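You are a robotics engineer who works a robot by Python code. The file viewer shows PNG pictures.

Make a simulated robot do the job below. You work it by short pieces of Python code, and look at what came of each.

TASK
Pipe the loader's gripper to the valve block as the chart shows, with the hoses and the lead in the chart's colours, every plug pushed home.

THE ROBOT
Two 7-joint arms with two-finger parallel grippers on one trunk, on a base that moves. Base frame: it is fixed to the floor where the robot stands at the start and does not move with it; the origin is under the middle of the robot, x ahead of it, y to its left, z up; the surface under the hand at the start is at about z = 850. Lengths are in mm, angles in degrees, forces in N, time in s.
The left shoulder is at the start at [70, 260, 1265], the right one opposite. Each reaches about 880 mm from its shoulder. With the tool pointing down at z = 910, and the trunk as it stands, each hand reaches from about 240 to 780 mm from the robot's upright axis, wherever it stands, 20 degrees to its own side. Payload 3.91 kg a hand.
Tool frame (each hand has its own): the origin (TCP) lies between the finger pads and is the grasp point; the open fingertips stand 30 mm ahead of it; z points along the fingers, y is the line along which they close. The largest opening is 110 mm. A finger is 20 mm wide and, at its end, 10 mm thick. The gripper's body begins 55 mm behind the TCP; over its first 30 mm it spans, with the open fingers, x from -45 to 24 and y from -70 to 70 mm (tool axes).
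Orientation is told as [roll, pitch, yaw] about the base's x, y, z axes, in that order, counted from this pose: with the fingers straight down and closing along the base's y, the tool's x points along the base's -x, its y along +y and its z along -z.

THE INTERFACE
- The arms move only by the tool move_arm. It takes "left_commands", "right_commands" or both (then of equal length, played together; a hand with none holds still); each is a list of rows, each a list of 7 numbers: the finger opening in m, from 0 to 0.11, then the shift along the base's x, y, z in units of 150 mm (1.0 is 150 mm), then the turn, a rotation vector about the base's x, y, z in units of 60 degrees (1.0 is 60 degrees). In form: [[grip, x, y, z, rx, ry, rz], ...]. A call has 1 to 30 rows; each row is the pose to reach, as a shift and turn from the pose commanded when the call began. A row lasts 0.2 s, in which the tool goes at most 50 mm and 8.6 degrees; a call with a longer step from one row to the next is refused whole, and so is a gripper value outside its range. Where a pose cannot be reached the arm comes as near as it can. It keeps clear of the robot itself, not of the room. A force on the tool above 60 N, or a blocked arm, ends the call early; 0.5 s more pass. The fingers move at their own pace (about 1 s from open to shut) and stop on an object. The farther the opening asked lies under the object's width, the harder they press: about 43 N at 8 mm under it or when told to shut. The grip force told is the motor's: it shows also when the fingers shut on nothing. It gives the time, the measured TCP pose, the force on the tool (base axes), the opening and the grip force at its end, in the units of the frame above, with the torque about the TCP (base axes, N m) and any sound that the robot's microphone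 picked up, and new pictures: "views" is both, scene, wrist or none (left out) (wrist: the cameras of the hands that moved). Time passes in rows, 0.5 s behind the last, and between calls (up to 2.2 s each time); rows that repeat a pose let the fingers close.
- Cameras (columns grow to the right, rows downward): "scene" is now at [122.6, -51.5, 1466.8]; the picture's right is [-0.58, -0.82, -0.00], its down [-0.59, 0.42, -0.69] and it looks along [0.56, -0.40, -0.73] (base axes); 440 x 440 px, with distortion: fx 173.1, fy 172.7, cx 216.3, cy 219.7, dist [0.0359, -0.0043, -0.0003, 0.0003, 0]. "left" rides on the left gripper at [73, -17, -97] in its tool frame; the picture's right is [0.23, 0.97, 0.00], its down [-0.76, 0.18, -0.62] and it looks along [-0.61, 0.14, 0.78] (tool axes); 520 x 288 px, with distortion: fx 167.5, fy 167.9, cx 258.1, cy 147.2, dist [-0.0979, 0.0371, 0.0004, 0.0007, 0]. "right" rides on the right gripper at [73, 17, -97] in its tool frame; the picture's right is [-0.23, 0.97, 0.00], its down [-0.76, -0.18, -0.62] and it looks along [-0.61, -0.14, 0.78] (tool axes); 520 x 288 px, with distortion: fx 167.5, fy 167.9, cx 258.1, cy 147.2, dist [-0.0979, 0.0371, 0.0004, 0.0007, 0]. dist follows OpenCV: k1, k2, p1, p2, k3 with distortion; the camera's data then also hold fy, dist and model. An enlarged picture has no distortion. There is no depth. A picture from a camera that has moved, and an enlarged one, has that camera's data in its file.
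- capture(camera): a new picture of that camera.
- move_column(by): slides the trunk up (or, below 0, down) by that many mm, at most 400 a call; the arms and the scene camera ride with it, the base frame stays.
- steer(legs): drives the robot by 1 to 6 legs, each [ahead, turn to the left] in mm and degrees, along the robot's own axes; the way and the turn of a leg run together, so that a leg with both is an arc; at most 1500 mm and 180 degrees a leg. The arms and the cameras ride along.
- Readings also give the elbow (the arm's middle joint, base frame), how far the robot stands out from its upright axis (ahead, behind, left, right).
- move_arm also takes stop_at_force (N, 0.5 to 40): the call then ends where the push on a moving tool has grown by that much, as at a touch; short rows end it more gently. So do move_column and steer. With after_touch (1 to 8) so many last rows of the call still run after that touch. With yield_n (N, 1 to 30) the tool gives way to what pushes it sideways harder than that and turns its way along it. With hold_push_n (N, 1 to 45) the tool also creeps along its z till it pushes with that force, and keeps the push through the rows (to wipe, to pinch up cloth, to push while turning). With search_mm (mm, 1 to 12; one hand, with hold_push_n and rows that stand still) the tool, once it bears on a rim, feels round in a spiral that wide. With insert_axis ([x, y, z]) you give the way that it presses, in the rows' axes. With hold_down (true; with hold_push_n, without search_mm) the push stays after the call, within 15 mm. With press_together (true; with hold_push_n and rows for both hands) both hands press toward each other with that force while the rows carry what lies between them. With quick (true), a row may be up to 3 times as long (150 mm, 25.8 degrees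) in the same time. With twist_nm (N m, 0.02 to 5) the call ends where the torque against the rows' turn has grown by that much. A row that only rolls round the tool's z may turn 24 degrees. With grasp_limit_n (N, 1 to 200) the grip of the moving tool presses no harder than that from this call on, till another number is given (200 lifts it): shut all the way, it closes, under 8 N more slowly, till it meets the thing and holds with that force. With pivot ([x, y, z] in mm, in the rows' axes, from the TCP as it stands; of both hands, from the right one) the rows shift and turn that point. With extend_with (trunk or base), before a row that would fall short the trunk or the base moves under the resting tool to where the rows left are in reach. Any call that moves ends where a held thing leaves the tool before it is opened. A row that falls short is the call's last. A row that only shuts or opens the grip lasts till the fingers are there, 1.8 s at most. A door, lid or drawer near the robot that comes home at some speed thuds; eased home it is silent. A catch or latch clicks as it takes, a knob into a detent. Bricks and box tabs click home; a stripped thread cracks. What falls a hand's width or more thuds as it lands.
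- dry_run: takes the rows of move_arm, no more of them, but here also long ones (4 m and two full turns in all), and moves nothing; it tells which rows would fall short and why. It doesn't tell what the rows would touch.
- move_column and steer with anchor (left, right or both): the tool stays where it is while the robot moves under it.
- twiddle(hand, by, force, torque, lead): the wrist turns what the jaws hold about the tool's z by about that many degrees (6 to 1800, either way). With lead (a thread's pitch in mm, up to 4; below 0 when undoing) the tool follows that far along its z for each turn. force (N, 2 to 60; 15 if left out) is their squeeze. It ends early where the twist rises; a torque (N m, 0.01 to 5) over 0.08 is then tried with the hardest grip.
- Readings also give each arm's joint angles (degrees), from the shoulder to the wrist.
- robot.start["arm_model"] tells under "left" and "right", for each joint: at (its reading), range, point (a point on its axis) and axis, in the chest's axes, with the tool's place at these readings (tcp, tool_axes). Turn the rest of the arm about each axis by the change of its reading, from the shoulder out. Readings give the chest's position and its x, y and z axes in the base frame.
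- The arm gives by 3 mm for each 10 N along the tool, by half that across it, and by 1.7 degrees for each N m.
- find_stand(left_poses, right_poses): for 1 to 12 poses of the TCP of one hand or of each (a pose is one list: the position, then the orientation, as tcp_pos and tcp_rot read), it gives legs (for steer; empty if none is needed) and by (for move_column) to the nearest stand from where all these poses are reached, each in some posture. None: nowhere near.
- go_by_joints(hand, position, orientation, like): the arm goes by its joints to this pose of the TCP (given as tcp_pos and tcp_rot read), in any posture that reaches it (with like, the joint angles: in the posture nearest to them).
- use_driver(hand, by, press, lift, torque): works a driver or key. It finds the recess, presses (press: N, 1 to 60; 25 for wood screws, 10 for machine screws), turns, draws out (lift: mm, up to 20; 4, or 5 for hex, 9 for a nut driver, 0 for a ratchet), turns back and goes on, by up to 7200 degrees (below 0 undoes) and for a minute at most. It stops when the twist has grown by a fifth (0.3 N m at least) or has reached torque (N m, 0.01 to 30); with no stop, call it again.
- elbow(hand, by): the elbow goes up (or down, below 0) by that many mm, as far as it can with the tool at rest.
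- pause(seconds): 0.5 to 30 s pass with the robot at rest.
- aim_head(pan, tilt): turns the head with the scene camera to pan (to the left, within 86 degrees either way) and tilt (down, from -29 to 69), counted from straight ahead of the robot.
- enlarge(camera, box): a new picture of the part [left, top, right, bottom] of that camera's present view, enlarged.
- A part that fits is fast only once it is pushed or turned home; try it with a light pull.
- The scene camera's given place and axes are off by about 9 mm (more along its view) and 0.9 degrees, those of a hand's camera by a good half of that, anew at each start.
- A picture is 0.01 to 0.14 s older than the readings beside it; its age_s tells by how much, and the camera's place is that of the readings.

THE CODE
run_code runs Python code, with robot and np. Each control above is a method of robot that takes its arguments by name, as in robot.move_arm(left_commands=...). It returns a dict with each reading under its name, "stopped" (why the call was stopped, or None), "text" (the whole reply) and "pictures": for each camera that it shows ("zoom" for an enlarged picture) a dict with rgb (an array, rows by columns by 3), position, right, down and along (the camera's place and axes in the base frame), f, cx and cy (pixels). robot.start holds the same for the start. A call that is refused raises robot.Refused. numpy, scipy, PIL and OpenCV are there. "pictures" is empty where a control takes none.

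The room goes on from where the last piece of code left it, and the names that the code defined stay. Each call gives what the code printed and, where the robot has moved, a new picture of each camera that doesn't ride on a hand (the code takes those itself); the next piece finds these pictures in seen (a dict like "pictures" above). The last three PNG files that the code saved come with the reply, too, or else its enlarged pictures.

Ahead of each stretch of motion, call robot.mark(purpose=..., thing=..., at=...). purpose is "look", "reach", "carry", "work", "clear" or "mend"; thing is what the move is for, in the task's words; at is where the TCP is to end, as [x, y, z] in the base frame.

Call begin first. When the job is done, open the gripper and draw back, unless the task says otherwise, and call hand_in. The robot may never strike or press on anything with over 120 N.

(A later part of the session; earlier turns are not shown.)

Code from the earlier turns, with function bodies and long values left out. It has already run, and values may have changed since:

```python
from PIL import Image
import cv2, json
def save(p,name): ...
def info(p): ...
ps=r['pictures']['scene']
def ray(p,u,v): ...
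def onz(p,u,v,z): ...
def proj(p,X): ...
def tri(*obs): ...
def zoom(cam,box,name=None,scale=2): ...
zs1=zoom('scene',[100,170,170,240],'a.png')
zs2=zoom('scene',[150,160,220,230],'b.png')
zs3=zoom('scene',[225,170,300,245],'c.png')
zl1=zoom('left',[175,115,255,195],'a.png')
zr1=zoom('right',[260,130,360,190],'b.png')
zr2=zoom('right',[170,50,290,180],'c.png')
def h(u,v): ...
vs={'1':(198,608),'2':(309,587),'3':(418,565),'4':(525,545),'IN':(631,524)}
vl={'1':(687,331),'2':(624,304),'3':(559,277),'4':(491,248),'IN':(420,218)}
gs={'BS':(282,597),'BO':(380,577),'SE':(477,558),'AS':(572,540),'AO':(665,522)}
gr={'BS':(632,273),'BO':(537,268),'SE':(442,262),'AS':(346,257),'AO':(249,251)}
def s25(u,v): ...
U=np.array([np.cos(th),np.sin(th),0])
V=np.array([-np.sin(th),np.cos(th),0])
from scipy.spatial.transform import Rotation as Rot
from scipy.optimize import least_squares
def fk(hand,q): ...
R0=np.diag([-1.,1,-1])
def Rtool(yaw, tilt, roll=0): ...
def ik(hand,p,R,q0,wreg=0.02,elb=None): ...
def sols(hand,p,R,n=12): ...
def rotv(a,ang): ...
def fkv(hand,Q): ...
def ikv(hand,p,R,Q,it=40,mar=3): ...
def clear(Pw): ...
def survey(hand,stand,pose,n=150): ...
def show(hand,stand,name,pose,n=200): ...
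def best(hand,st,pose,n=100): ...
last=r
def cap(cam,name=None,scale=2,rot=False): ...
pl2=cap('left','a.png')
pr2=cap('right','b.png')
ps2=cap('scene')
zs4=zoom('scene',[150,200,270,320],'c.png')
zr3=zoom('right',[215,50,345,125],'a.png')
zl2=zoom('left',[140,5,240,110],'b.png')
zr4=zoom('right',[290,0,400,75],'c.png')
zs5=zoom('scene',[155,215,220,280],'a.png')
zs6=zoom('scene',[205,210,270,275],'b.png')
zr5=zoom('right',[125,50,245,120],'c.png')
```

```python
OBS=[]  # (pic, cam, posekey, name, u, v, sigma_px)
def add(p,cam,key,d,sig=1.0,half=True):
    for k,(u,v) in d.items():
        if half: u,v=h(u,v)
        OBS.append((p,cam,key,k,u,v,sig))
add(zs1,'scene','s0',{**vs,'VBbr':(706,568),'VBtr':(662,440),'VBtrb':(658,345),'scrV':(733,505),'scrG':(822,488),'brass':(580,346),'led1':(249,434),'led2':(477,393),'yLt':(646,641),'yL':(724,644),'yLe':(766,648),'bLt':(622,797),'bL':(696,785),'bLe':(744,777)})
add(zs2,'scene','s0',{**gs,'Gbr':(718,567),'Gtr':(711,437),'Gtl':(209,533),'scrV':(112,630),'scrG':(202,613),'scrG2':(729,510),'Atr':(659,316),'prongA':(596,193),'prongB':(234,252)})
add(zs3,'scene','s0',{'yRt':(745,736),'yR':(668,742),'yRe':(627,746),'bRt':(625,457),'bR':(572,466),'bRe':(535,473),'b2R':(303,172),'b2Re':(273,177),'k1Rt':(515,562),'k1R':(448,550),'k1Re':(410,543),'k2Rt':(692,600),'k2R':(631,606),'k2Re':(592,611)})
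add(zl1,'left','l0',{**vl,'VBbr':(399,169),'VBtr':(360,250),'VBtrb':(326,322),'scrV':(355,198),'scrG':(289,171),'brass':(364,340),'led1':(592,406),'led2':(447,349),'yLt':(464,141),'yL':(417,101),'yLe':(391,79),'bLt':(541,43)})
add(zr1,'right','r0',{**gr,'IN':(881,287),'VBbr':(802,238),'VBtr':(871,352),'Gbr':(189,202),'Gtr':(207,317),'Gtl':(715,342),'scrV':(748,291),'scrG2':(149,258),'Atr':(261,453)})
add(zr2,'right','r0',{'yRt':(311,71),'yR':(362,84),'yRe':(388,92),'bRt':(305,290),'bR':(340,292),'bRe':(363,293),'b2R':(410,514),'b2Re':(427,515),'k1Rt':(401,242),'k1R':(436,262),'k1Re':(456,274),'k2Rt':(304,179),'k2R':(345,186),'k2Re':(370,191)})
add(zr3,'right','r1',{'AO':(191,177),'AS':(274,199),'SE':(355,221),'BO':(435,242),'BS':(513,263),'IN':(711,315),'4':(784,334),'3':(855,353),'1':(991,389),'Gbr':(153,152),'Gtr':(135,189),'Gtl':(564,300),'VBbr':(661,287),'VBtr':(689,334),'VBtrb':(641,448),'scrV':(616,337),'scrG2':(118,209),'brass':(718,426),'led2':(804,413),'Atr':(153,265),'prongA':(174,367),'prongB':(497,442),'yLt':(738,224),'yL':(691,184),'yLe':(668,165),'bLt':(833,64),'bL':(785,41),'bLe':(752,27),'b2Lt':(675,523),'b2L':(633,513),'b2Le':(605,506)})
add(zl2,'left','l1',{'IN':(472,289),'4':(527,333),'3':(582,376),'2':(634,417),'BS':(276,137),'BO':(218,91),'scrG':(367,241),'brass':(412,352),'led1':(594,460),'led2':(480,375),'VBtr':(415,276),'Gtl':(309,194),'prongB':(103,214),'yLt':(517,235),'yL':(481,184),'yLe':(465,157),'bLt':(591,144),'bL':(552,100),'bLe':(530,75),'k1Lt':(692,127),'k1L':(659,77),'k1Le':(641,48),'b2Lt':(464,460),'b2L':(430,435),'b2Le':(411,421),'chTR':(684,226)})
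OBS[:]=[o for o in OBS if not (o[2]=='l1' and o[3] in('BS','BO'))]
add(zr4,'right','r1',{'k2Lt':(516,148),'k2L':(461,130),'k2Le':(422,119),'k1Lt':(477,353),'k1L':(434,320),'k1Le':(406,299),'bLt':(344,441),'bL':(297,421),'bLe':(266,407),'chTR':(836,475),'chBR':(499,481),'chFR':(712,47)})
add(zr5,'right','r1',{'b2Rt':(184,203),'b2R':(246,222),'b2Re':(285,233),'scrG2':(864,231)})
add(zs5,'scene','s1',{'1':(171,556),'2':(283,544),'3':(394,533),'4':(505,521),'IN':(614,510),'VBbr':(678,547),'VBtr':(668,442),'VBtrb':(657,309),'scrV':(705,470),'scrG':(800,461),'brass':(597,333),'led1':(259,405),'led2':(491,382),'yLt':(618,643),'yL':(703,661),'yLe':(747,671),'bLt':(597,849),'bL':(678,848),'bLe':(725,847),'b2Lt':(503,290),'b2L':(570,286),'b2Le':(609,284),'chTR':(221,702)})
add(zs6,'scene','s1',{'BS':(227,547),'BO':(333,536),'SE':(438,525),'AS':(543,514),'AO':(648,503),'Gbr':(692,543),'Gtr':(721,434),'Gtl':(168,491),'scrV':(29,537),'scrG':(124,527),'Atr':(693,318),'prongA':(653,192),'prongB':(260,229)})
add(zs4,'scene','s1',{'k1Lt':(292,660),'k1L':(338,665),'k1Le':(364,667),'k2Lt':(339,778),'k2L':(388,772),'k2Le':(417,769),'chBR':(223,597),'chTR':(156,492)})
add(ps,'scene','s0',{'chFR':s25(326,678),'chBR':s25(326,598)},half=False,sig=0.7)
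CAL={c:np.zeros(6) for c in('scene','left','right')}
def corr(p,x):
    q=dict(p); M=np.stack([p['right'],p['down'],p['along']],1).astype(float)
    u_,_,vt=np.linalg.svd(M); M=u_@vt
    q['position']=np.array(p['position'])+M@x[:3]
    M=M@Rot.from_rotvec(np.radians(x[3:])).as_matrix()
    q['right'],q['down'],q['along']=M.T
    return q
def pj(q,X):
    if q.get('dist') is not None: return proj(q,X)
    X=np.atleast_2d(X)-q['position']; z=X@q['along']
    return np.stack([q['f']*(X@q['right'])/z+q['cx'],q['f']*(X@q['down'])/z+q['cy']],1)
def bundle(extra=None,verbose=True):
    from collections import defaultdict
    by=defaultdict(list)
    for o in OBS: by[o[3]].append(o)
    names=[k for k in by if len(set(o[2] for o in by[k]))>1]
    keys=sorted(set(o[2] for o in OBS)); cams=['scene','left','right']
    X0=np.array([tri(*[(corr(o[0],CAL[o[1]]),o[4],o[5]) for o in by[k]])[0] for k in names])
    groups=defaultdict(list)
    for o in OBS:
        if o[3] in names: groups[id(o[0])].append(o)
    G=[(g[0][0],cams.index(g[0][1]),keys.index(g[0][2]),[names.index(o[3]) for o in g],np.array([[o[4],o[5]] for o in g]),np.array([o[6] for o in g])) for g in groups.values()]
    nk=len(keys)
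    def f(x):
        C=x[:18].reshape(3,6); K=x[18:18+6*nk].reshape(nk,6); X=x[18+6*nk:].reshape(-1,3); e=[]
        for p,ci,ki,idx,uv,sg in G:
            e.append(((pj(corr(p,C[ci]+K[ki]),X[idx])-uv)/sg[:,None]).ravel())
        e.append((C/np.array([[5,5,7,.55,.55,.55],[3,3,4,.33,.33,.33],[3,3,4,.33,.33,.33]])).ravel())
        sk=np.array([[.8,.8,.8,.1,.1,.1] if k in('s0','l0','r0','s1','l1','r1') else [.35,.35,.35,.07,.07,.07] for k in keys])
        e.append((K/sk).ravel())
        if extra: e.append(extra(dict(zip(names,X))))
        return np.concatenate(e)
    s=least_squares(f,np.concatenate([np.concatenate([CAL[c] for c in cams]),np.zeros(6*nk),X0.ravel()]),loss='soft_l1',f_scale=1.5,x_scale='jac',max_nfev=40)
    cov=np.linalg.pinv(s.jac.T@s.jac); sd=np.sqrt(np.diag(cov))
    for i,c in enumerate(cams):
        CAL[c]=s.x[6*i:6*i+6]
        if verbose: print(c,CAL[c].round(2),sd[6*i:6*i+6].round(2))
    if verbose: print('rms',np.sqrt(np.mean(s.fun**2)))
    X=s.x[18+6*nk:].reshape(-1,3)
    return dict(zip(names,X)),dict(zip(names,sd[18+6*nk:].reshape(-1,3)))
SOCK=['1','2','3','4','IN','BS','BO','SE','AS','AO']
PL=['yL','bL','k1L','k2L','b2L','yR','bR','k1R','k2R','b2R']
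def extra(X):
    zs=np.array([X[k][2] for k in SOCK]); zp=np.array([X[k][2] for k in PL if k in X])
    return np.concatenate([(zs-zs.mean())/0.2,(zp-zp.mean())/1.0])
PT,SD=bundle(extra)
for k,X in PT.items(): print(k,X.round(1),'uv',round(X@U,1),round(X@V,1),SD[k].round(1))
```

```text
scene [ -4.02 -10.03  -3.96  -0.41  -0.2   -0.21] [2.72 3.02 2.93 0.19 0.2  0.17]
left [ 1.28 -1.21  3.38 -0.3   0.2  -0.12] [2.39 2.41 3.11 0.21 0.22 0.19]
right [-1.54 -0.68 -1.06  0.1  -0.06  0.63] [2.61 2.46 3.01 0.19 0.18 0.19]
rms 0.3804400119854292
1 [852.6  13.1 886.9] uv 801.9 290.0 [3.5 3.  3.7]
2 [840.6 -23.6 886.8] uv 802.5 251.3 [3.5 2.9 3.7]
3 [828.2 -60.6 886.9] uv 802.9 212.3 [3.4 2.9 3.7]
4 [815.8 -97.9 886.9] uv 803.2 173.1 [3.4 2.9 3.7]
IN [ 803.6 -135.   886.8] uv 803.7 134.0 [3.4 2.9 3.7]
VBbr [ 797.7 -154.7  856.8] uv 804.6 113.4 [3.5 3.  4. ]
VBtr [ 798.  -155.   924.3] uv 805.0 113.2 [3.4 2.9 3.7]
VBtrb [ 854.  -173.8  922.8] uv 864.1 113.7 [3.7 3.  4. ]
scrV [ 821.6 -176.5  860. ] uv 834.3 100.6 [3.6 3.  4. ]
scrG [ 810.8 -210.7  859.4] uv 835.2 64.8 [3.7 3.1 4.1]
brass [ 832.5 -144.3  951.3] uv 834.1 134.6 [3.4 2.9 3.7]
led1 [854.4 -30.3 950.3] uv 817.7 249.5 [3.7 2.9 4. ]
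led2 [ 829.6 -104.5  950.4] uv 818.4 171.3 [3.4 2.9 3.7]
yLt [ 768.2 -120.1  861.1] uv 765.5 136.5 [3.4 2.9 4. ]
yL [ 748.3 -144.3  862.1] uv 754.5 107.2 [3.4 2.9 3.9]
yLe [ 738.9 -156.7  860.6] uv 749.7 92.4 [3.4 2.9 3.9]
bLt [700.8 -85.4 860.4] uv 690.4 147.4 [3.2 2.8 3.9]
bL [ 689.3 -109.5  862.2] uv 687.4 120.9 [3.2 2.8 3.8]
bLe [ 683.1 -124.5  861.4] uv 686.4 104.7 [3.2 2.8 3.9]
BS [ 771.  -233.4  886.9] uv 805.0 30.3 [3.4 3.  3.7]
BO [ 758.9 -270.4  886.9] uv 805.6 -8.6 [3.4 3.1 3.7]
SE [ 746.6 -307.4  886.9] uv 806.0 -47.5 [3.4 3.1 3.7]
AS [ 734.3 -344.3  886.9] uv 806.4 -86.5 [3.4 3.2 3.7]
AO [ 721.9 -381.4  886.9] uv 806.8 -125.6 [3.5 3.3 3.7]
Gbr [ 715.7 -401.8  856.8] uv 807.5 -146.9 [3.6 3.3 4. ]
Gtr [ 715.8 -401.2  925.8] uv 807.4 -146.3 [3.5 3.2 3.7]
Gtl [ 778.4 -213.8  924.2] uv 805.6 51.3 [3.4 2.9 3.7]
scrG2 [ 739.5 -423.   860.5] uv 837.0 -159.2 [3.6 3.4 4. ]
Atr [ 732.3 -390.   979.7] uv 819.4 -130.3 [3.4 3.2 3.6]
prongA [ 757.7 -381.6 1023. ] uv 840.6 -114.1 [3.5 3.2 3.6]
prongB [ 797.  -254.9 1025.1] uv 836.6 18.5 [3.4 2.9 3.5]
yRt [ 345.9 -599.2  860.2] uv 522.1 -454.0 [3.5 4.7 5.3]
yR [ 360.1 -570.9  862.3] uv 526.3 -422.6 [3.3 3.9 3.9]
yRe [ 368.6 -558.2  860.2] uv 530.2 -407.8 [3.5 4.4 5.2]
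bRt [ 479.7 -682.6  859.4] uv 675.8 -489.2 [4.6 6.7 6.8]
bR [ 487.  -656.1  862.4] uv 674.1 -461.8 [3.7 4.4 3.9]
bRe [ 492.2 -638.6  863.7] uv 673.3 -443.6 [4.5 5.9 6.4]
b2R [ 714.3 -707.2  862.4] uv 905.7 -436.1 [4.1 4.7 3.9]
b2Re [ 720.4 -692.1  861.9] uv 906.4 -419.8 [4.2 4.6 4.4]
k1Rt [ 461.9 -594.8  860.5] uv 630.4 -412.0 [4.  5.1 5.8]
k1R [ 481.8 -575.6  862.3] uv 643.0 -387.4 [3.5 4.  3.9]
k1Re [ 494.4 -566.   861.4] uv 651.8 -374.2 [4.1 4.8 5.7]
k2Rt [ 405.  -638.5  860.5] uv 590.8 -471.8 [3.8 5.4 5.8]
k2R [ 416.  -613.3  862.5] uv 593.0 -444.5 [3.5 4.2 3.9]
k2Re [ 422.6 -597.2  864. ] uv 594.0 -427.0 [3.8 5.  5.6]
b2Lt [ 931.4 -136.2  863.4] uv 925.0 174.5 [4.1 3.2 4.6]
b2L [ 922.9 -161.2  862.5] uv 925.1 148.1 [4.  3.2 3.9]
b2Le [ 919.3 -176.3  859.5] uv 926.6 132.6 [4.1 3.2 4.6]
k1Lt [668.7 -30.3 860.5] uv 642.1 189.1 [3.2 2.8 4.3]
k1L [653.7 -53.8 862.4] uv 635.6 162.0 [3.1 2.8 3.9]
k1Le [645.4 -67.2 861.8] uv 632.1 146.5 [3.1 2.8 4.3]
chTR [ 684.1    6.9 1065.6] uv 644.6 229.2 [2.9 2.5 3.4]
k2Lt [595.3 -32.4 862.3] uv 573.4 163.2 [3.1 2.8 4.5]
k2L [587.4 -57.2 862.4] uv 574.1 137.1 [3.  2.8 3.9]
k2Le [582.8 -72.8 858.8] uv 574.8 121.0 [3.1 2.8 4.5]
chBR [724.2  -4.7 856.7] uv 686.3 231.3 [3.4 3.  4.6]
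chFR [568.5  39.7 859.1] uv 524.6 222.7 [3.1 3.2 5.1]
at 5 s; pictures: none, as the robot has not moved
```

```python
d=PT['1']-PT['AO']; YAW=-np.degrees(np.arctan2(d[0],d[1])); print(YAW)
th=np.radians(YAW); U=np.array([np.cos(th),np.sin(th),0]); V=np.array([-np.sin(th),np.cos(th),0]); W=np.array([0,0,1.])
TB=np.stack([U,V,W],1)
def uv(X): return (np.array(X)@TB).round(1)
def xyz(u,v,z): return TB@np.array([u,v,z],float)
def C(p,cam='right'): return corr(p,CAL[cam])
def onplane(p,u,v,n,c):
    o,d=ray(p,u,v); return o+d*(c-o@n)/(d@n)
q=C(zr4); g=onz(q,*h(620,485),857); print('gusset foot',uv(g), uv(onz(q,*h(752,235),857)))
print('hyp',uv(onplane(q,*h(820,442),V,g@V)))
g2=onz(q,*h(933,565),857); print('gusset2 foot',uv(g2))
for k in ['chTR','chBR','chFR']+SOCK+PL: print(k,uv(PT[k]))
za=zoom('scene',[0,60,140,230],'a.png'); zb=zoom('scene',[235,60,345,190],'b.png'); zc=zoom('right',[340,0,500,100],'c.png')
```

```text
-18.32878166350512
gusset foot [676.9 282.  857. ] [576.1 276.  857. ]
hyp [639.  282.  967.5]
gusset2 foot [669.9 461.6 857. ]
chTR [ 647.2  221.7 1065.6]
chBR [689.  223.2 856.7]
chFR [527.1 216.5 859.1]
1 [805.2 280.6 886.9]
2 [805.4 241.9 886.8]
3 [805.3 202.9 886.9]
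4 [805.2 163.7 886.9]
IN [805.3 124.6 886.8]
BS [805.3  20.9 886.9]
BO [805.4 -18.  886.9]
SE [805.4 -57.  886.9]
AS [805.3 -96.  886.9]
AO [ 805.2 -135.   886.9]
yL [755.7  98.3 862.1]
bL [688.8 112.8 862.2]
k1L [637.5 154.5 862.4]
k2L [575.6 130.4 862.4]
b2L [926.7 137.2 862.5]
yR [ 521.4 -428.7  862.3]
bR [ 668.6 -469.7  862.4]
k1R [ 638.4 -394.9  862.3]
k2R [ 587.7 -451.4  862.5]
b2R [ 900.5 -446.7  862.4]
at 5 s; pictures: a.png, b.png, c.png
```

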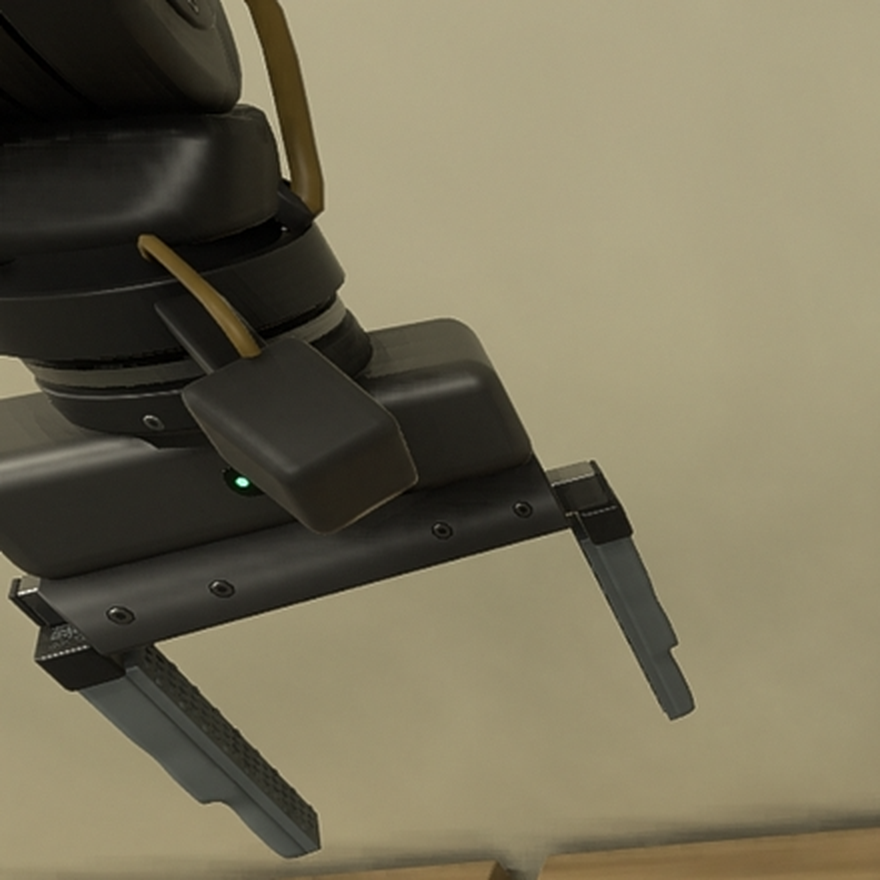

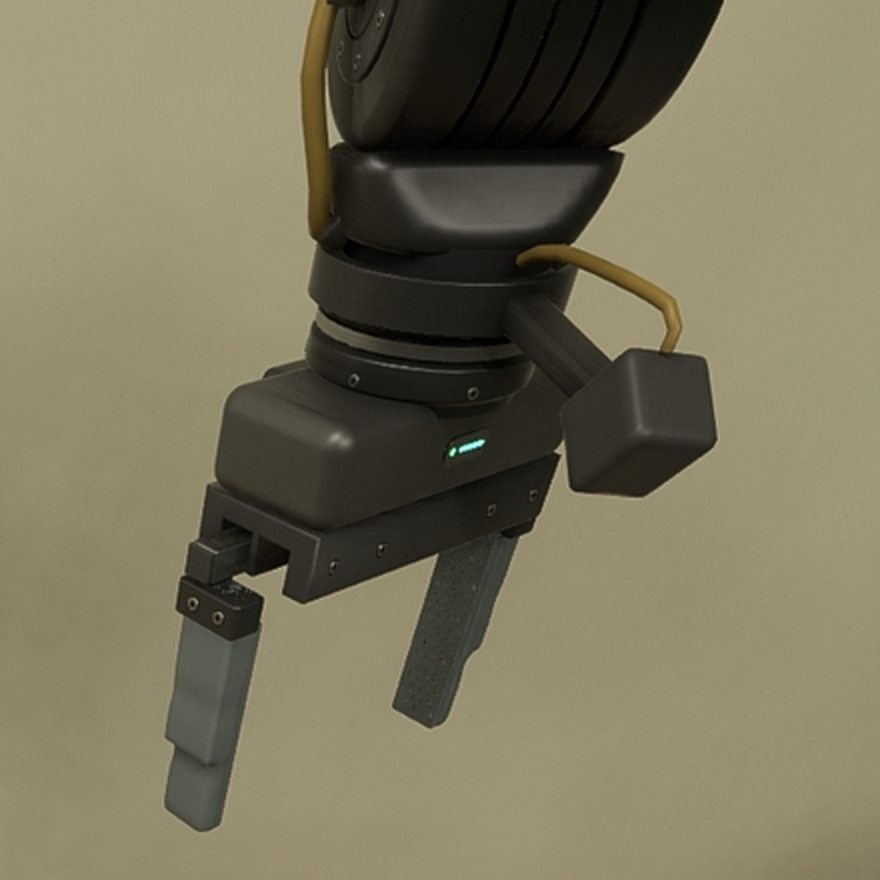

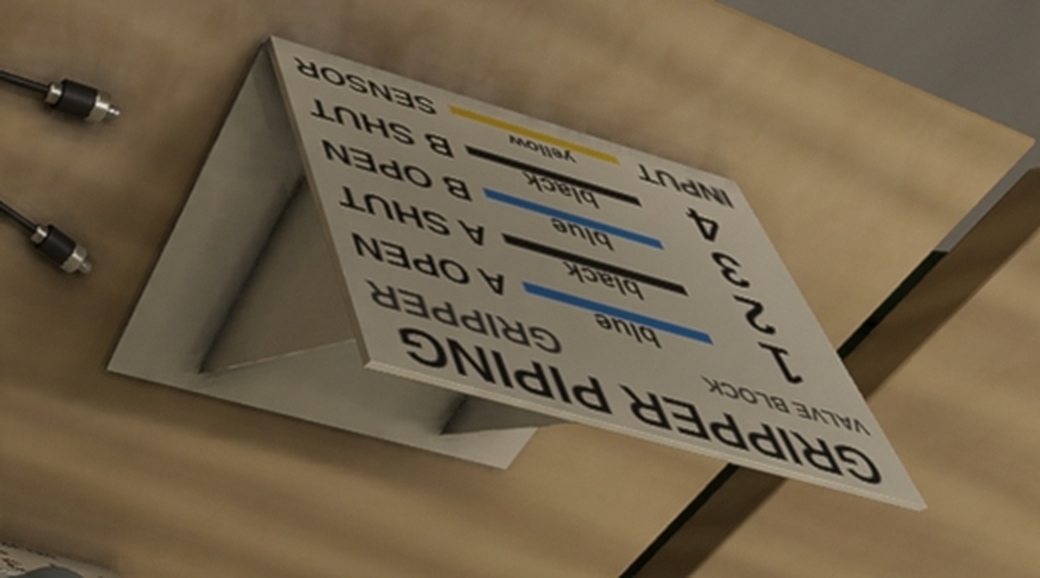

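```python
CH=np.array([[527+120*s,v,857+209*s] for s in np.linspace(0,1,12) for v in np.linspace(219,522,16)])
def stand(r):
    c=uv(r['chest position']); a=np.array(r['chest axes'])[0]
    return (c[0],c[1],np.degrees(np.arctan2(a[1],a[0]))-YAW,c[2])
ST=stand(last); print(ST)
def rot_of(R): # tcp_rot from base-frame matrix
    return Rot.from_matrix(R@R0.T).as_euler('xyz',degrees=True)
def R_of(rot): return Rot.from_euler('xyz',rot,degrees=True).as_matrix()@R0
def Rb(yaw,tilt,roll=0): return TB@Rtool(yaw,tilt,roll)
show('right',ST,'hover k1R',((650,-372,990),-120,20,0),400)
show('right',ST,'k1R',((642,-388,884),-120,20,0),400)
show('right',ST,'AS',((775,-96,908),0,20,0),400)
# coil
print('coil top front',uv(tri((C(zs5,'scene'),*h(465,341)),(C(zs1,'scene'),*h(447,341)),(C(zl1,'left'),*h(453,392)))[0]))
```

```text
(np.float64(208.4), np.float64(87.8), np.float64(28.00021162746135), np.float64(1397.0))
right hover k1R 138
     [  80.   92. -119.  112.  -74.  -18. -101.] elb [ 579. -439. 1380.] chart 471 tab 222 mar 10
     [  32.   92.  -73.  112.  -71.  -17. -100.] elb [ 585. -436. 1388.] chart 471 tab 222 mar 13
     [  -2.   93.  -40.  113.  -69.  -17. -100.] elb [ 591. -432. 1396.] chart 471 tab 222 mar 15
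     [-27.  96. -21. 113. -63. -15. -99.] elb [ 605. -423. 1412.] chart 471 tab 222 mar 21
     [ -56.   84.   23.  112.  -80.  -20. -102.] elb [ 564. -445. 1359.] chart 471 tab 222 mar 4
     [ 69.  15. 108. 113.  67. -16. -66.] elb [ 744.  -65. 1261.] chart 298 tab 222 mar 17
     [ 78.  19. 117. 114.  53. -13. -69.] elb [ 761.  -80. 1313.] chart 344 tab 222 mar 30
right k1R 205
     [  52.   82. -113.   97.  -50.  -18. -106.] elb [ 618. -408. 1336.] chart 471 tab 116 mar 34
     [  19.   82.  -73.   97.  -56.  -21. -110.] elb [ 597. -419. 1322.] chart 471 tab 116 mar 28
     [ -10.   79.  -37.   96.  -63.  -24. -113.] elb [ 572. -429. 1301.] chart 471 tab 116 mar 21
     [ -20.   74.  -20.   95.  -69.  -28. -116.] elb [ 552. -433. 1282.] chart 471 tab 116 mar 15
     [ -21.   32.   14.   93.   78. -112.   59.] elb [ 415. -331. 1090.] chart 447 tab 116 mar 3
     [ -21.   27.   21.   96.   64. -109.   66.] elb [ 399. -312. 1076.] chart 449 tab 116 mar 6
     [ -15.   13.   49.  100.   -1. -104.  101.] elb [ 379. -237. 1040.] chart 436 tab 116 mar 11
     [ 51.  12. 110.  95.  66. -26. -44.] elb [ 685.  -75. 1158.] chart 250 tab 116 mar 18
     [  -1.    9.   73.   96.  -60. -108.  133.] elb [ 436. -188. 1028.] chart 379 tab 116 mar 7
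     [ 71.  25. 136.  99.  36. -14. -60.] elb [ 748. -124. 1266.] chart 349 tab 116 mar 11
     [ 54.  13. 114.  96.  62. -23. -47.] elb [ 698.  -77. 1174.] chart 259 tab 116 mar 22
right AS 189
     [  68.   60. -115.  110.  -42.  -43.  156.] elb [ 709. -296. 1305.] chart 277 tab 140 mar 16
     [ 38.  62. -71. 109. -56. -48. 147.] elb [ 659. -329. 1241.] chart 277 tab 140 mar 25
     [ 20.  57. -44. 108. -66. -52. 140.] elb [ 622. -333. 1195.] chart 277 tab 140 mar 18
     [ -1.   7.   6. 108.  57. -90. -34.] elb [ 438. -143. 1022.] chart 220 tab 112 mar 25
     [  9.  49. -22. 107. -75. -57. 133.] elb [ 585. -320. 1147.] chart 277 tab 140 mar 9
     [  1.  -3.  36. 110. -37. -89.  28.] elb [ 418.  -97. 1019.] chart 277 tab 109 mar 20
     [  66.  -20.  111.  109.   54.  -47. -140.] elb [ 635.  135. 1237.] chart 131 tab 140 mar 3
     [  80.   -9.  135.  110.   37.  -42. -152.] elb [ 698.   99. 1312.] chart 218 tab 140 mar 12
coil top front [823.9 168.  972. ]
at 5 s; pictures: none, as the robot has not moved
```

```python
def bestB(st,pose,n=200):
    Q,Pw,c,ct,m=survey('right',st,pose,n)
    if not len(Q): return None
    sc=np.minimum(np.minimum(m,c/2),ct/3); sc[(np.abs(Q[:,2])>80)|(Q[:,5]>-35)|(Q[:,1]>65)]=-50
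    i=sc.argmax(); return int(sc[i]),Q[i].round(0).tolist(),Pw[i,3].round(0).tolist()
for rz in (1397,1425):
    st=ST[:3]+(rz,)
    for nm,p in {'k1R+60':((650,-372,944),-120,20,0),'k1R+60 t28':((655,-365,944),-120,28,0),'k1R+90 t28 r15':((650,-365,974),-120,28,-15),'k1R+90 t28 r-15':((650,-365,974),-120,28,15),'mid':((700,-250,960),-60,20,0),'AS+40':((750,-96,950),0,20,0),'bR+60':((668,-445,944),-87,20,0),'k2R+60':((590,-425,944),-94,20,0),'yR+60':((525,-400,944),-100,20,0),'k2L+60':((576,110,944),92,12,0),'k1L+60':((633,135,944),77,12,0),'s1':((770,281,908),0,12,0),'s1+40':((765,240,950),20,8,0),'b2L':((927,133,884),92,10,0),'b2L+150':((900,100,1034),80,10,0)}.items():
        print(rz,nm,bestB(st,p))
```

```text
1397 k1R+60 (-50, [64.0, 14.0, 112.0, 107.0, 64.0, -19.0, -57.0], [728.0, -63.0, 1226.0])
1397 k1R+60 t28 (-50, [46.0, 4.0, 90.0, 103.0, 81.0, -22.0, -42.0], [660.0, -35.0, 1138.0])
1397 k1R+90 t28 r15 (-50, [57.0, 12.0, 97.0, 98.0, 81.0, -3.0, -54.0], [711.0, -60.0, 1197.0])
1397 k1R+90 t28 r-15 (3, [-28.0, 25.0, 31.0, 120.0, 8.0, -111.0, 121.0], [356.0, -324.0, 1086.0])
1397 mid (8, [-16.0, 14.0, 28.0, 123.0, 6.0, -106.0, 59.0], [376.0, -238.0, 1040.0])
1397 AS+40 (18, [-5.0, 0.0, 23.0, 121.0, 3.0, -97.0, 3.0], [396.0, -124.0, 1018.0])
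1397 bR+60 (14, [-10.0, 14.0, 62.0, 105.0, -3.0, -100.0, 58.0], [402.0, -236.0, 1040.0])
1397 k2R+60 (12, [-16.0, 5.0, 67.0, 115.0, -3.0, -103.0, 61.0], [342.0, -203.0, 1033.0])
1397 yR+60 (12, [-20.0, -4.0, 69.0, 124.0, -2.0, -103.0, 63.0], [290.0, -167.0, 1036.0])
1397 k2L+60 (5, [-11.0, -8.0, -9.0, 126.0, 3.0, -109.0, -60.0], [328.0, -81.0, 1024.0])
1397 k1L+60 (7, [-3.0, -11.0, -2.0, 118.0, -8.0, -108.0, -41.0], [365.0, -38.0, 1025.0])
1397 s1 (20, [37.0, -2.0, -24.0, 61.0, -59.0, -86.0, 109.0], [599.0, 32.0, 1112.0])
1397 s1+40 (12, [24.0, -5.0, -14.0, 85.0, -11.0, -102.0, 33.0], [531.0, 14.0, 1066.0])
1397 b2L (30, [44.0, 8.0, 8.0, 35.0, -38.0, -75.0, -39.0], [670.0, -26.0, 1152.0])
1397 b2L+150 (-50, [102.0, 28.0, -143.0, 80.0, -34.0, 17.0, 95.0], [769.0, -94.0, 1442.0])
1425 k1R+60 (4, [-13.0, 13.0, 49.0, 106.0, -2.0, -110.0, 102.0], [387.0, -237.0, 1068.0])
1425 k1R+60 t28 (-50, [50.0, 4.0, 100.0, 99.0, 69.0, -20.0, -38.0], [671.0, -27.0, 1181.0])
1425 k1R+90 t28 r15 (-50, [54.0, 11.0, 97.0, 93.0, 81.0, -6.0, -49.0], [698.0, -64.0, 1205.0])
1425 k1R+90 t28 r-15 (8, [-28.0, 25.0, 29.0, 116.0, 9.0, -107.0, 124.0], [353.0, -323.0, 1114.0])
1425 mid (14, [-19.0, 17.0, 21.0, 119.0, 17.0, -101.0, 57.0], [372.0, -259.0, 1077.0])
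1425 AS+40 (23, [-7.0, 2.0, 18.0, 117.0, 15.0, -91.0, -3.0], [390.0, -138.0, 1047.0])
1425 bR+60 (19, [-12.0, 13.0, 59.0, 101.0, 1.0, -95.0, 57.0], [394.0, -237.0, 1068.0])
1425 k2R+60 (17, [-19.0, 5.0, 61.0, 111.0, 6.0, -97.0, 59.0], [327.0, -212.0, 1065.0])
1425 yR+60 (17, [-20.0, -5.0, 69.0, 119.0, -6.0, -98.0, 67.0], [285.0, -162.0, 1065.0])
1425 k2L+60 (11, [-13.0, -10.0, -6.0, 122.0, -1.0, -104.0, -60.0], [313.0, -75.0, 1055.0])
1425 k1L+60 (12, [-4.0, -6.0, -9.0, 115.0, 5.0, -102.0, -46.0], [373.0, -68.0, 1048.0])
1425 s1 (21, [38.0, -0.0, -32.0, 56.0, -53.0, -78.0, 109.0], [608.0, 26.0, 1144.0])
1425 s1+40 (17, [23.0, -5.0, -15.0, 81.0, -11.0, -97.0, 34.0], [530.0, 8.0, 1091.0])
1425 b2L (27, [44.0, 5.0, 12.0, 32.0, -17.0, -73.0, -60.0], [659.0, -10.0, 1174.0])
1425 b2L+150 (6, [34.0, -1.0, 15.0, 80.0, 0.0, -109.0, -65.0], [605.0, 0.0, 1130.0])
at 5 s; pictures: none, as the robot has not moved
```

```python
st=ST[:3]+(1425,)
hov=((642,-375,950),-120,20,12)
b=bestB(st,hov,400); print(b)
q0=np.array(last['right_joint angles']); q1=np.array(b[1])
Rh=Rot.from_euler('z',st[2],degrees=True).as_matrix(); o=np.array([st[0],st[1],st[3]])
Q=q0+np.linspace(0,1,11)[:,None]*(q1-q0)
a,bb,P,A=fkv('right',Q)
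for i in range(11): print((Rh@a[i]+o).round(0),'z',(Rh@bb[i][:,2]).round(2),'wrist',(Rh@P[i,5]+o).round(0),'elb',(Rh@P[i,3]+o).round(0))
print('vase',uv(onz(C(ps,'scene'),*s25(780,450),855)), uv(tri((C(ps,'scene'),*s25(888,310)),(C(ps2,'scene'),428,180))[0]))
```

```text
(14, [-20.0, 11.0, 47.0, 113.0, -2.0, -100.0, 110.0], [341.0, -243.0, 1074.0])
[ 722.  -82. 1416.] z [ 0.  0. -1.] wrist [ 722.  -82. 1606.] elb [ 572. -288. 1708.]
[ 774.  -60. 1401.] z [ 0.17  0.28 -0.94] wrist [ 742. -113. 1580.] elb [ 593. -342. 1648.]
[ 826.  -47. 1401.] z [ 0.35  0.52 -0.78] wrist [ 759. -145. 1550.] elb [ 604. -385. 1577.]
[ 876.  -56. 1410.] z [ 0.55  0.63 -0.55] wrist [ 771. -176. 1514.] elb [ 604. -415. 1500.]
[ 921.  -97. 1414.] z [ 0.75  0.58 -0.31] wrist [ 778. -207. 1473.] elb [ 592. -432. 1419.]
[ 952. -165. 1396.] z [ 0.91  0.38 -0.16] wrist [ 778. -237. 1426.] elb [ 568. -434. 1339.]
[ 959. -250. 1347.] z [ 0.99  0.07 -0.14] wrist [ 771. -264. 1373.] elb [ 535. -421. 1263.]
[ 932. -333. 1265.] z [ 0.93 -0.24 -0.27] wrist [ 755. -286. 1315.] elb [ 493. -394. 1196.]
[ 868. -391. 1158.] z [ 0.73 -0.47 -0.5 ] wrist [ 729. -302. 1253.] elb [ 446. -354. 1140.]
[ 768. -408. 1047.] z [ 0.4  -0.53 -0.75] wrist [ 692. -308. 1189.] elb [ 395. -303. 1099.]
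[ 646. -376.  952.] z [ 0.01 -0.39 -0.92] wrist [ 644. -302. 1127.] elb [ 343. -242. 1073.]
vase [ 847.3 -832.   855. ] [  980.6 -1081.3  1084.7]
at 5 s; pictures: none, as the robot has not moved
```

```python
def hover_pose(p): return xyz(*p[0]).round(1).tolist(), rot_of(Rb(*p[1:])).round(2).tolist()
pos,ori=hover_pose(hov); print(pos,ori)
robot.mark(purpose='reach',thing='black hose, right plug',at=pos)
r=robot.move_column(by=28); last=r
try:
    r=robot.go_by_joints(hand='right',position=pos,orientation=ori,like=q1.tolist()); last=r; print(r['text'])
    p1=cap('right','a.png',rot=True)
except robot.Refused as e: print('refused',e)
```

```text
[491.5, -557.9, 950.0] [12.75, -19.54, -142.66]
time_s: 11.2
left_tcp_pos: [674.3, 95.8, 1438.8]
left_tcp_rot: [0.1, 0.1, 9.8]
left_wrist_force: [0.5, 0.4, -0.7]
left_moment: [0.0, -0.05, 0.03]
left_opening: 110.3
left_gripper_force: 0.1
left_joint angles: [147.5, -3.5, -122.1, 93.0, -49.0, 55.4, -169.4]
left_elbow: [468.3, 277.9, 1735.2]
right_tcp_pos: [491.7, -557.5, 949.2]
right_tcp_rot: [12.9, -19.5, -142.9]
right_wrist_force: [0.1, -0.5, -0.5]
right_moment: [0.0, -0.02, -0.02]
right_opening: 110.1
right_gripper_force: 0.0
right_joint angles: [-20.8, 11.5, 45.6, 112.8, -0.1, -100.1, 109.5]
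right_elbow: [244.5, -340.1, 1076.6]
trunk travel left (down, up): [-935.0, 5.0]
robot x, y, heading: [226.3, 19.4, 9.5]
stands out: [505.0, 284.0, 324.0, 682.0]
chest position: [224.8, 18.4, 1425.2]
chest axes: [[0.9858, 0.1678, -0.0001], [-0.1678, 0.9858, 0.0002], [0.0001, -0.0002, 1.0]]
head pan, tilt: [-35.2, 46.6]
at 11 s; pictures: scene, a.png
```

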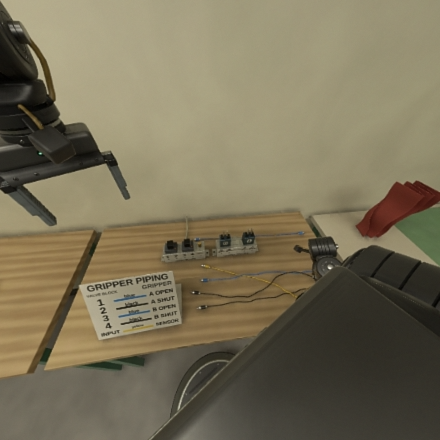

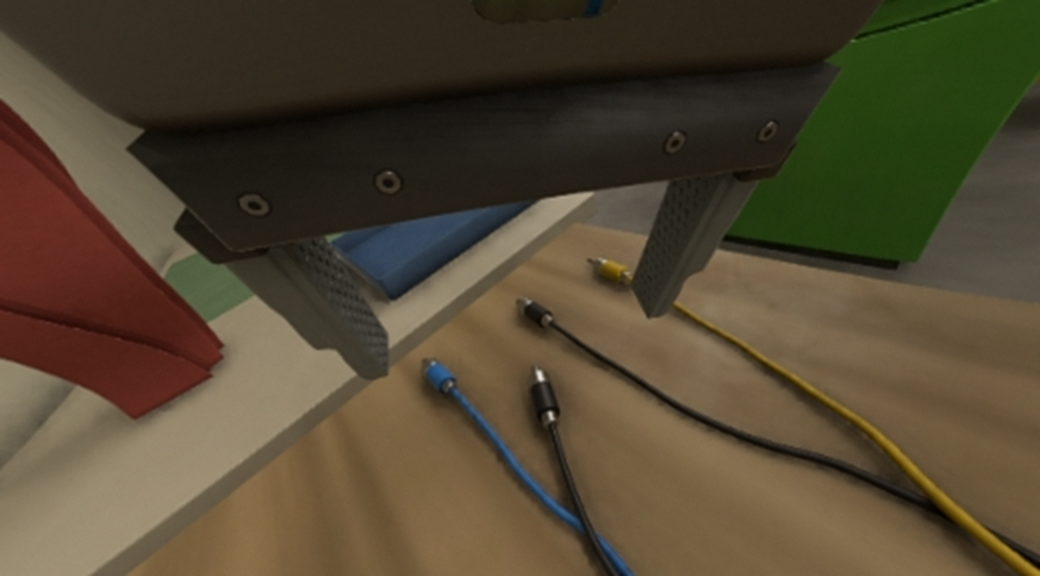

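```python
def hr(u,v): return h(1039-u,577-v)
def zr(box=None,name='a.png',center=None,w=90,marks=None,cam='right'):
    # box in rotated 2x picture coordinates, or a 3D center
    if center is not None:
        p=cap(cam); c=proj(C(p,cam),center)[0]; hh=w*289/520
        box=[c[0]-w/2,c[1]-hh/2,c[0]+w/2,c[1]+hh/2]
    else:
        box=[520-box[2]/2,288-box[3]/2,520-box[0]/2,288-box[1]/2]
    box=np.array(box,float); 
    box[[0,2]]-=min(box[0],0)+max(box[2]-520,0); box[[1,3]]-=min(box[1],0)+max(box[3]-288,0)
    p=robot.enlarge(camera=cam,box=[int(round(b)) for b in box])['pictures']['zoom']
    if name: draw(p,name,marks,cam)
    return p
def draw(p,name,marks=None,cam='right'):
    im=cv2.resize(p['rgb'],None,fx=2,fy=2,interpolation=cv2.INTER_CUBIC)[::-1,::-1].copy()
    if marks is not None:
        for X in np.atleast_2d(marks):
            u,v=pj(C(p,cam),X)[0]; u=im.shape[1]-1-(2*u+0.5); v=im.shape[0]-1-(2*v+0.5)
            if abs(u)<3000 and abs(v)<3000: cv2.drawMarker(im,(int(round(u)),int(round(v))),(255,0,0),cv2.MARKER_CROSS,9,1)
    Image.fromarray(im).save(name)
def tool(r): return np.array(r['right_tcp_pos'],float),R_of(r['right_tcp_rot'])
P0,Rr=tool(last)
fing=[P0+Rr@np.array([x,y*55.05,30]) for x in(-10,10) for y in(-1,1)]
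z1=zr(center=PT['k1R'],w=80,name='a.png',marks=[PT[k] for k in('k1R','k1Rt','k1Re')])
z2=zr([400,230,700,410],name='b.png',marks=fing+[PT[k] for k in('bR','k2R','yR')])
z3=zr([290,220,720,400],name='c.png',marks=fing)
print(info(p1)); M=np.stack([p1['right'],p1['down'],p1['along']],1); print(Rr.T@(p1['position']-P0)); print((Rr.T@M).T)
```

```text
{'position': [567.4, -492.3, 1018.6], 'right': [0.4607, -0.8419, 0.281], 'down': [-0.6118, -0.0718, 0.7877], 'along': [-0.6431, -0.5347, -0.5482], 'f': 167.5, 'cx': 258.1, 'cy': 147.2, 'fy': 167.9, 'dist': [-0.0979, 0.0371, 0.0004, 0.0007, 0.0], 'model': 'radial', 'age_s': 0.035}
[ 70.82106554  15.85559991 -97.6261575 ]
[[-2.26140832e-01  9.74095018e-01 -5.65256474e-04]
 [-7.63738864e-01 -1.77731566e-01 -6.20516082e-01]
 [-6.04547788e-01 -1.40054229e-01  7.84163073e-01]]
at 11 s; pictures: a.png, b.png, c.png
```

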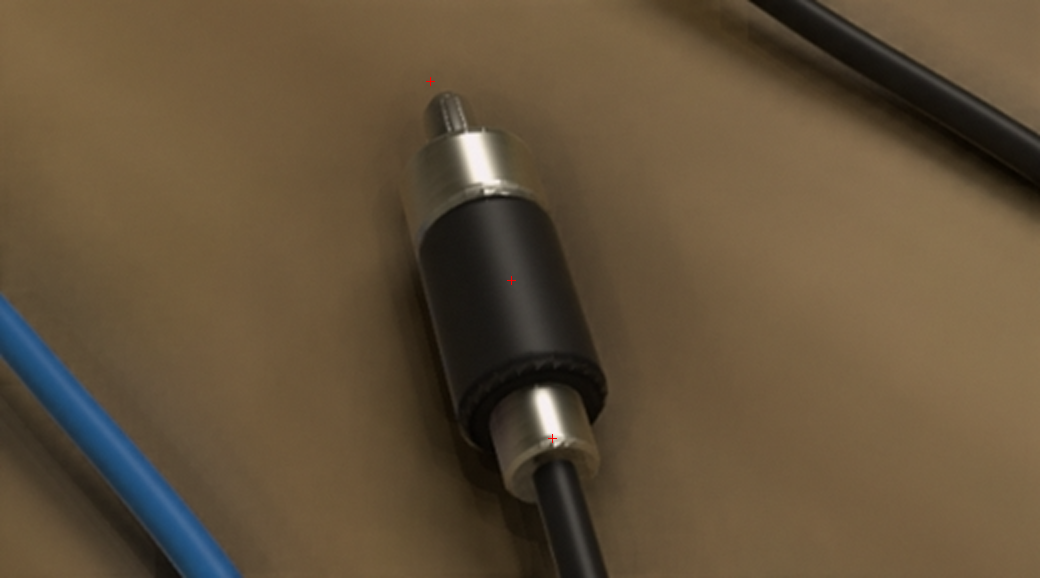

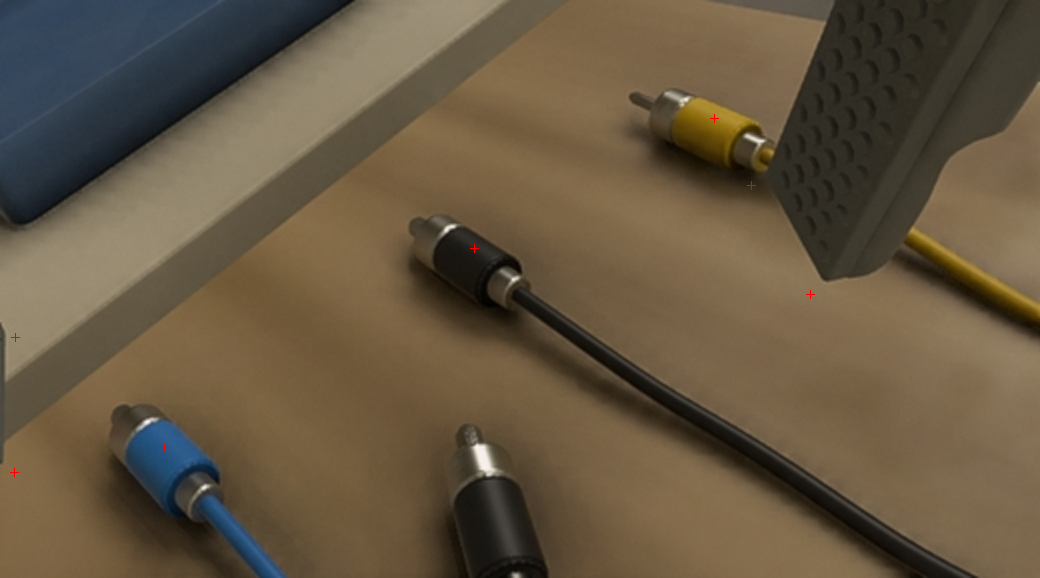

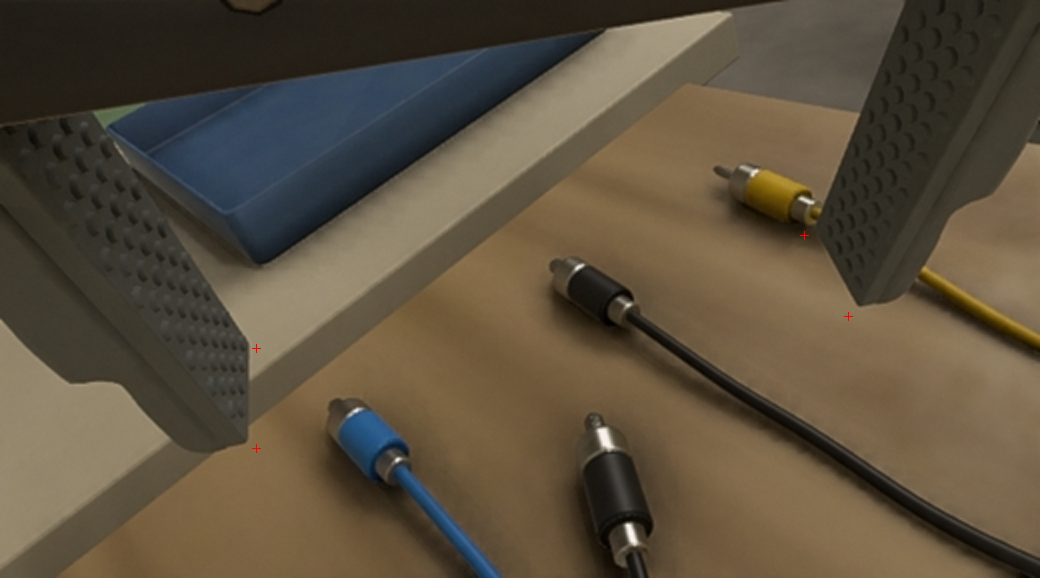

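```python
def addr(p,key,d,sig=2.0,cam='right'):
    for k,(u,v) in d.items():
        u,v=hr(u,v); OBS.append((p,cam,key,k,u,v,sig))
rr=robot.capture(camera='right'); print([k for k in rr.keys()]); print(rr['text'][:600])
addr(z1,'r2',{'k1Rt':(443,98),'k1R':(508,324),'k1Re':(553,471)},sig=3)
addr(z2,'r2',{'bRt':(117,410),'bR':(171,465),'bRe':(207,502),'k2Rt':(411,224),'k2R':(477,264),'k2Re':(518,294),'yRt':(629,95),'yR':(717,131),'yRe':(764,155)},sig=2)
PT,SD=bundle(extra)
for k in SOCK[:1]+SOCK[-2:]+['Gbr','VBbr']+[p+s for p in('k1R','k2R','bR','yR') for s in('t','','e')]: print(k,uv(PT[k]),SD[k].round(1))
```

```text
['stopped', 'text', 'taken', 'pictures']
taken
scene [ -4.58 -10.11  -3.59  -0.46  -0.25  -0.22] [2.29 2.8  2.33 0.18 0.18 0.15]
left [ 1.64 -0.88  4.73 -0.31  0.26 -0.12] [2.07 2.28 2.64 0.2  0.21 0.17]
right [-1.23 -0.13  0.26  0.13 -0.03  0.64] [1.34 1.96 2.07 0.17 0.17 0.16]
rms 0.3859458916819818
1 [806.6 282.5 884.4] [2.1 1.7 3.2]
AS [806.7 -95.  884.4] [1.3 1.2 3.2]
AO [ 806.7 -134.2  884.4] [1.3 1.2 3.2]
Gbr [ 807.2 -155.6  854.2] [1.5 1.3 3.5]
VBbr [807.3 105.5 854.3] [1.8 1.4 3.4]
k1Rt [ 625.6 -418.5  859.7] [1.2 1.4 3.2]
k1R [ 640.3 -395.2  859.2] [1.1 1.3 3.2]
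k1Re [ 648.4 -381.9  859.4] [1.1 1.3 3.4]
k2Rt [ 586.1 -478.6  858.7] [1.3 1.6 3.2]
k2R [ 589.  -451.4  859.7] [1.3 1.4 3.1]
k2Re [ 591.4 -435.2  859.4] [1.3 1.4 3.2]
bRt [ 669.  -495.3  859.6] [1.2 2.1 3.4]
bR [ 669.6 -469.3  859.6] [1.2 1.8 3.2]
bRe [ 669.9 -451.8  860.2] [1.2 1.9 3.4]
yRt [ 517.4 -459.9  858.8] [1.4 1.4 3.2]
yR [ 522.4 -428.8  859.6] [1.3 1.2 3.1]
yRe [ 525.7 -413.3  859. ] [1.3 1.1 3.1]
at 11 s; pictures: none, as the robot has not moved
```

```python
from scipy.spatial.transform import Slerp
from scipy.interpolate import PchipInterpolator
def topview(p,cam,u0,u1,v0,v1,z=857,s=3,name='a.png',grid=50,marks=()):
    us=np.arange(u1,u0,-1/s); vs_=np.arange(v1,v0,-1/s)
    UU,VV=np.meshgrid(us,vs_,indexing='ij'); X=np.stack([UU,VV,np.full_like(UU,z)],-1).reshape(-1,3)@TB.T
    q=C(p,cam); Xc=X-q['position']; zc=Xc@q['along']; x=(Xc@q['right'])/zc; y=(Xc@q['down'])/zc
    if q.get('dist') is not None:
        k1,k2,p1_,p2_,k3=q['dist']; r2=x*x+y*y; k=1+k1*r2+k2*r2*r2
        x,y=x*k+2*p1_*x*y+p2_*(r2+2*x*x),y*k+p1_*(r2+2*y*y)+2*p2_*x*y
    mx=(q['f']*x+q['cx']).reshape(UU.shape).astype('f4'); my=(q.get('fy',q['f'])*y+q['cy']).reshape(UU.shape).astype('f4')
    mx[(zc<=0).reshape(UU.shape)]=-5
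    im=cv2.remap(p['rgb'],mx,my,cv2.INTER_CUBIC)
    for u in range(int(np.ceil(u0/grid)*grid),int(u1),grid):
        y_=int((u1-u)*s); cv2.line(im,(0,y_),(12,y_),(255,255,255),1); cv2.putText(im,str(u),(14,y_+4),0,0.4,(255,255,255),1)
        for v in range(int(np.ceil(v0/grid)*grid),int(v1),grid): cv2.circle(im,(int((v1-v)*s),y_),1,(255,255,255),-1)
    for v in range(int(np.ceil(v0/grid)*grid),int(v1),grid):
        x_=int((v1-v)*s); cv2.line(im,(x_,0),(x_,10),(255,255,255),1); cv2.putText(im,str(v),(x_-14,24),0,0.4,(255,255,255),1)
    for m in marks: cv2.drawMarker(im,(int((v1-m[1])*s),int((u1-m[0])*s)),(255,0,0),cv2.MARKER_CROSS,9,1)
    if name: Image.fromarray(im).save(name)
    return im
CMD={'p':np.array(pos,float),'R':R_of(ori),'g':0.11}
def state(r,tag=''):
    P,R=tool(r); Rt=TB.T@R; e=Rot.from_matrix(Rt@R0.T).as_euler('yxz',degrees=True)
    print(tag,'t',r['time_s'],'stopped',r['stopped'],'| uvz',uv(P),'yaw %.1f tilt %.1f roll %.1f'%(e[2],-e[0],e[1]),'| F',uv(r['right_wrist_force']),'M',(np.array(r['right_moment'])@TB).round(2),'| open',r['right_opening'],'grip',r['right_gripper_force'],'| q',np.round(r['right_joint angles']).astype(int).tolist(),'elb',uv(r['right_elbow']),'chest z',r['chest position'][2])
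    for l in r['text'].split('\n'):
        if not any(l.startswith(x) for x in('left_','right_','time_s','trunk travel','robot x','stands out','chest','head pan','at ')): print('   >',l)
def cur():
    e=Rot.from_matrix(TB.T@CMD['R']@R0.T).as_euler('yxz',degrees=True); return np.array([*(CMD['p']@TB),e[2],-e[0],e[1]])
def path(wps,speed=32,rspeed=6.5,n=None):
    # wps: list of (u,v,z,yaw,tilt,roll); smooth curve from the commanded pose, eased
    Wp=np.array([cur()]+[list(w) for w in wps],float)
    d=np.maximum(np.linalg.norm(np.diff(Wp[:,:3],axis=0),axis=1)/speed,np.linalg.norm(np.diff(Wp[:,3:],axis=0),axis=1)/rspeed)+1e-3
    t=np.concatenate([[0],np.cumsum(d)]); f=PchipInterpolator(t,Wp)
    if n is None: n=int(np.ceil(t[-1]))+2
    w=np.ones(n); 
    if n>=4: w[0]=w[-1]=0.4; w[1]=w[-2]=0.8
    s=np.cumsum(w)/w.sum()*t[-1]
    return f(s)
def rows_of(Pz,g):
    g=np.broadcast_to(np.array(g,float),(len(Pz),)); rows=[]
    for x,gi in zip(Pz,g):
        p=xyz(*x[:3]); R=Rb(*x[3:])
        rows.append([float(gi),*((p-CMD['p'])/150).tolist(),*(np.degrees(Rot.from_matrix(R@CMD['R'].T).as_rotvec())/60).tolist()])
    return rows
def run(Pz,g,tag='',dry=False,**kw):
    global last
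    rows=rows_of(Pz,g)
    if dry:
        r=robot.dry_run(right_commands=rows); print(r['text']); return r
    r=robot.move_arm(right_commands=rows,**kw); last=r
    CMD['g']=rows[-1][0]
    if r['stopped'] is None and 'hold_push_n' not in kw:
        CMD['p']=xyz(*Pz[-1][:3]); CMD['R']=Rb(*Pz[-1][3:])
    else:
        CMD['p'],CMD['R']=tool(r)
    state(r,tag); return r
def grasp_pose(c,yaw,tilt,zg=25.5,back=0):
    # TCP (u,v,z,yaw,tilt,0) with plug centre c (u,v,z) at tool z = zg
    R=Rtool(yaw,tilt); return np.array([*(np.array(c)-R[:,2]*(zg+back)),yaw,tilt,0])
print(cur())
topview(p1,'right',500,720,-520,-300,z=855,s=4,marks=[uv(PT['k1R'])])
d=uv(PT['k1Rt'])-uv(PT['k1Re']); print(np.degrees(np.arctan2(d[1],d[0])))
```

```text
[ 642.00748743 -375.0347265   950.         -120.0032285    19.99527279
   12.00441584]
-121.92087621993312
at 11 s; pictures: a.png
```

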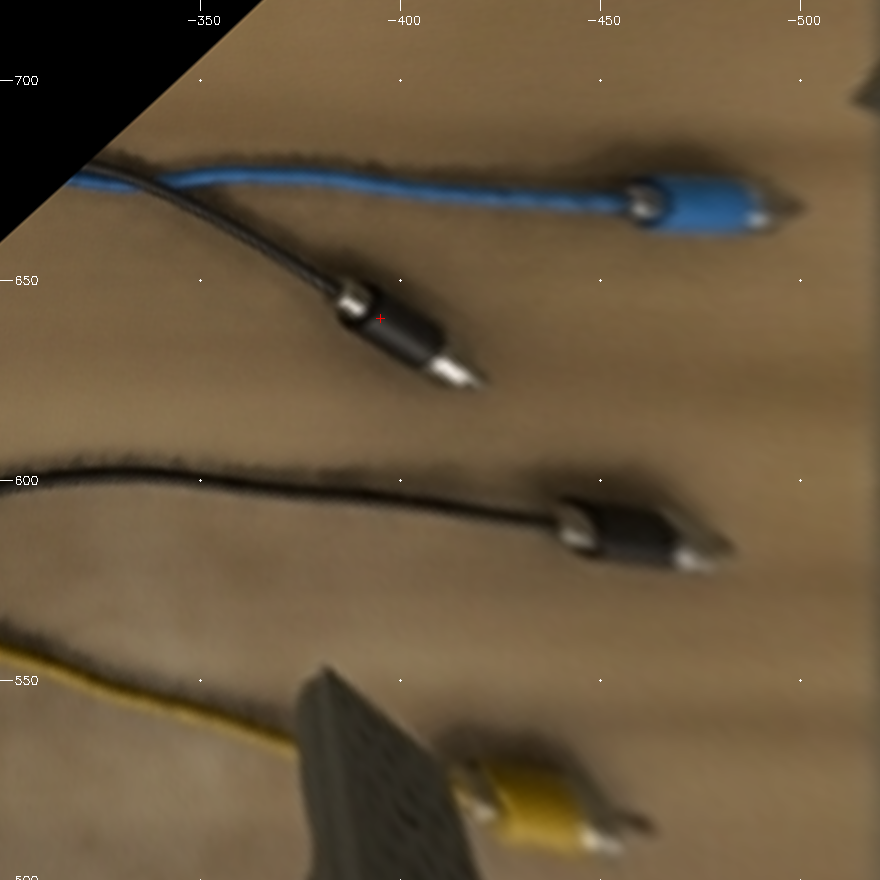

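```python
c=uv(PT['k1R']); gp=grasp_pose(c,-122,15); pre=grasp_pose(c,-122,15,back=22)
robot.mark(purpose='reach',thing='black hose, right plug',at=xyz(*gp[:3]).tolist())
Pz=path([pre],n=6)
r=run(Pz,0.028,'pre')
P0,Rr=tool(r)
fing=[P0+Rr@np.array([x,y*r['right_opening']/2,30]) for x in(-10,10) for y in(-1,1)]
p2=cap('right','b.png',rot=True); print(Rr.T@(p2['position']-P0))
z4=zr(center=PT['k1R']+[0,0,8],w=110,name='a.png',marks=[PT[k] for k in('k1R','k1Rt','k1Re')]+fing)
```

```text
pre t 12.8 stopped None | uvz [ 646.9 -385.4  903.4] yaw -122.2 tilt 15.1 roll 0.1 | F [ 0.4 -0.4  0. ] M [ 0.01  0.04 -0.02] | open 28.6 grip 0.1 | q [-11, 11, 54, 99, 0, -102, 96] elb [ 389.4 -217.1 1062.7] chest z 1425.2
   > right joints allow a turn about the tool's z of: [120.0, -100.0]
[ 72.91700946  15.75297137 -98.88297945]
at 13 s; pictures: scene, b.png, a.png
```

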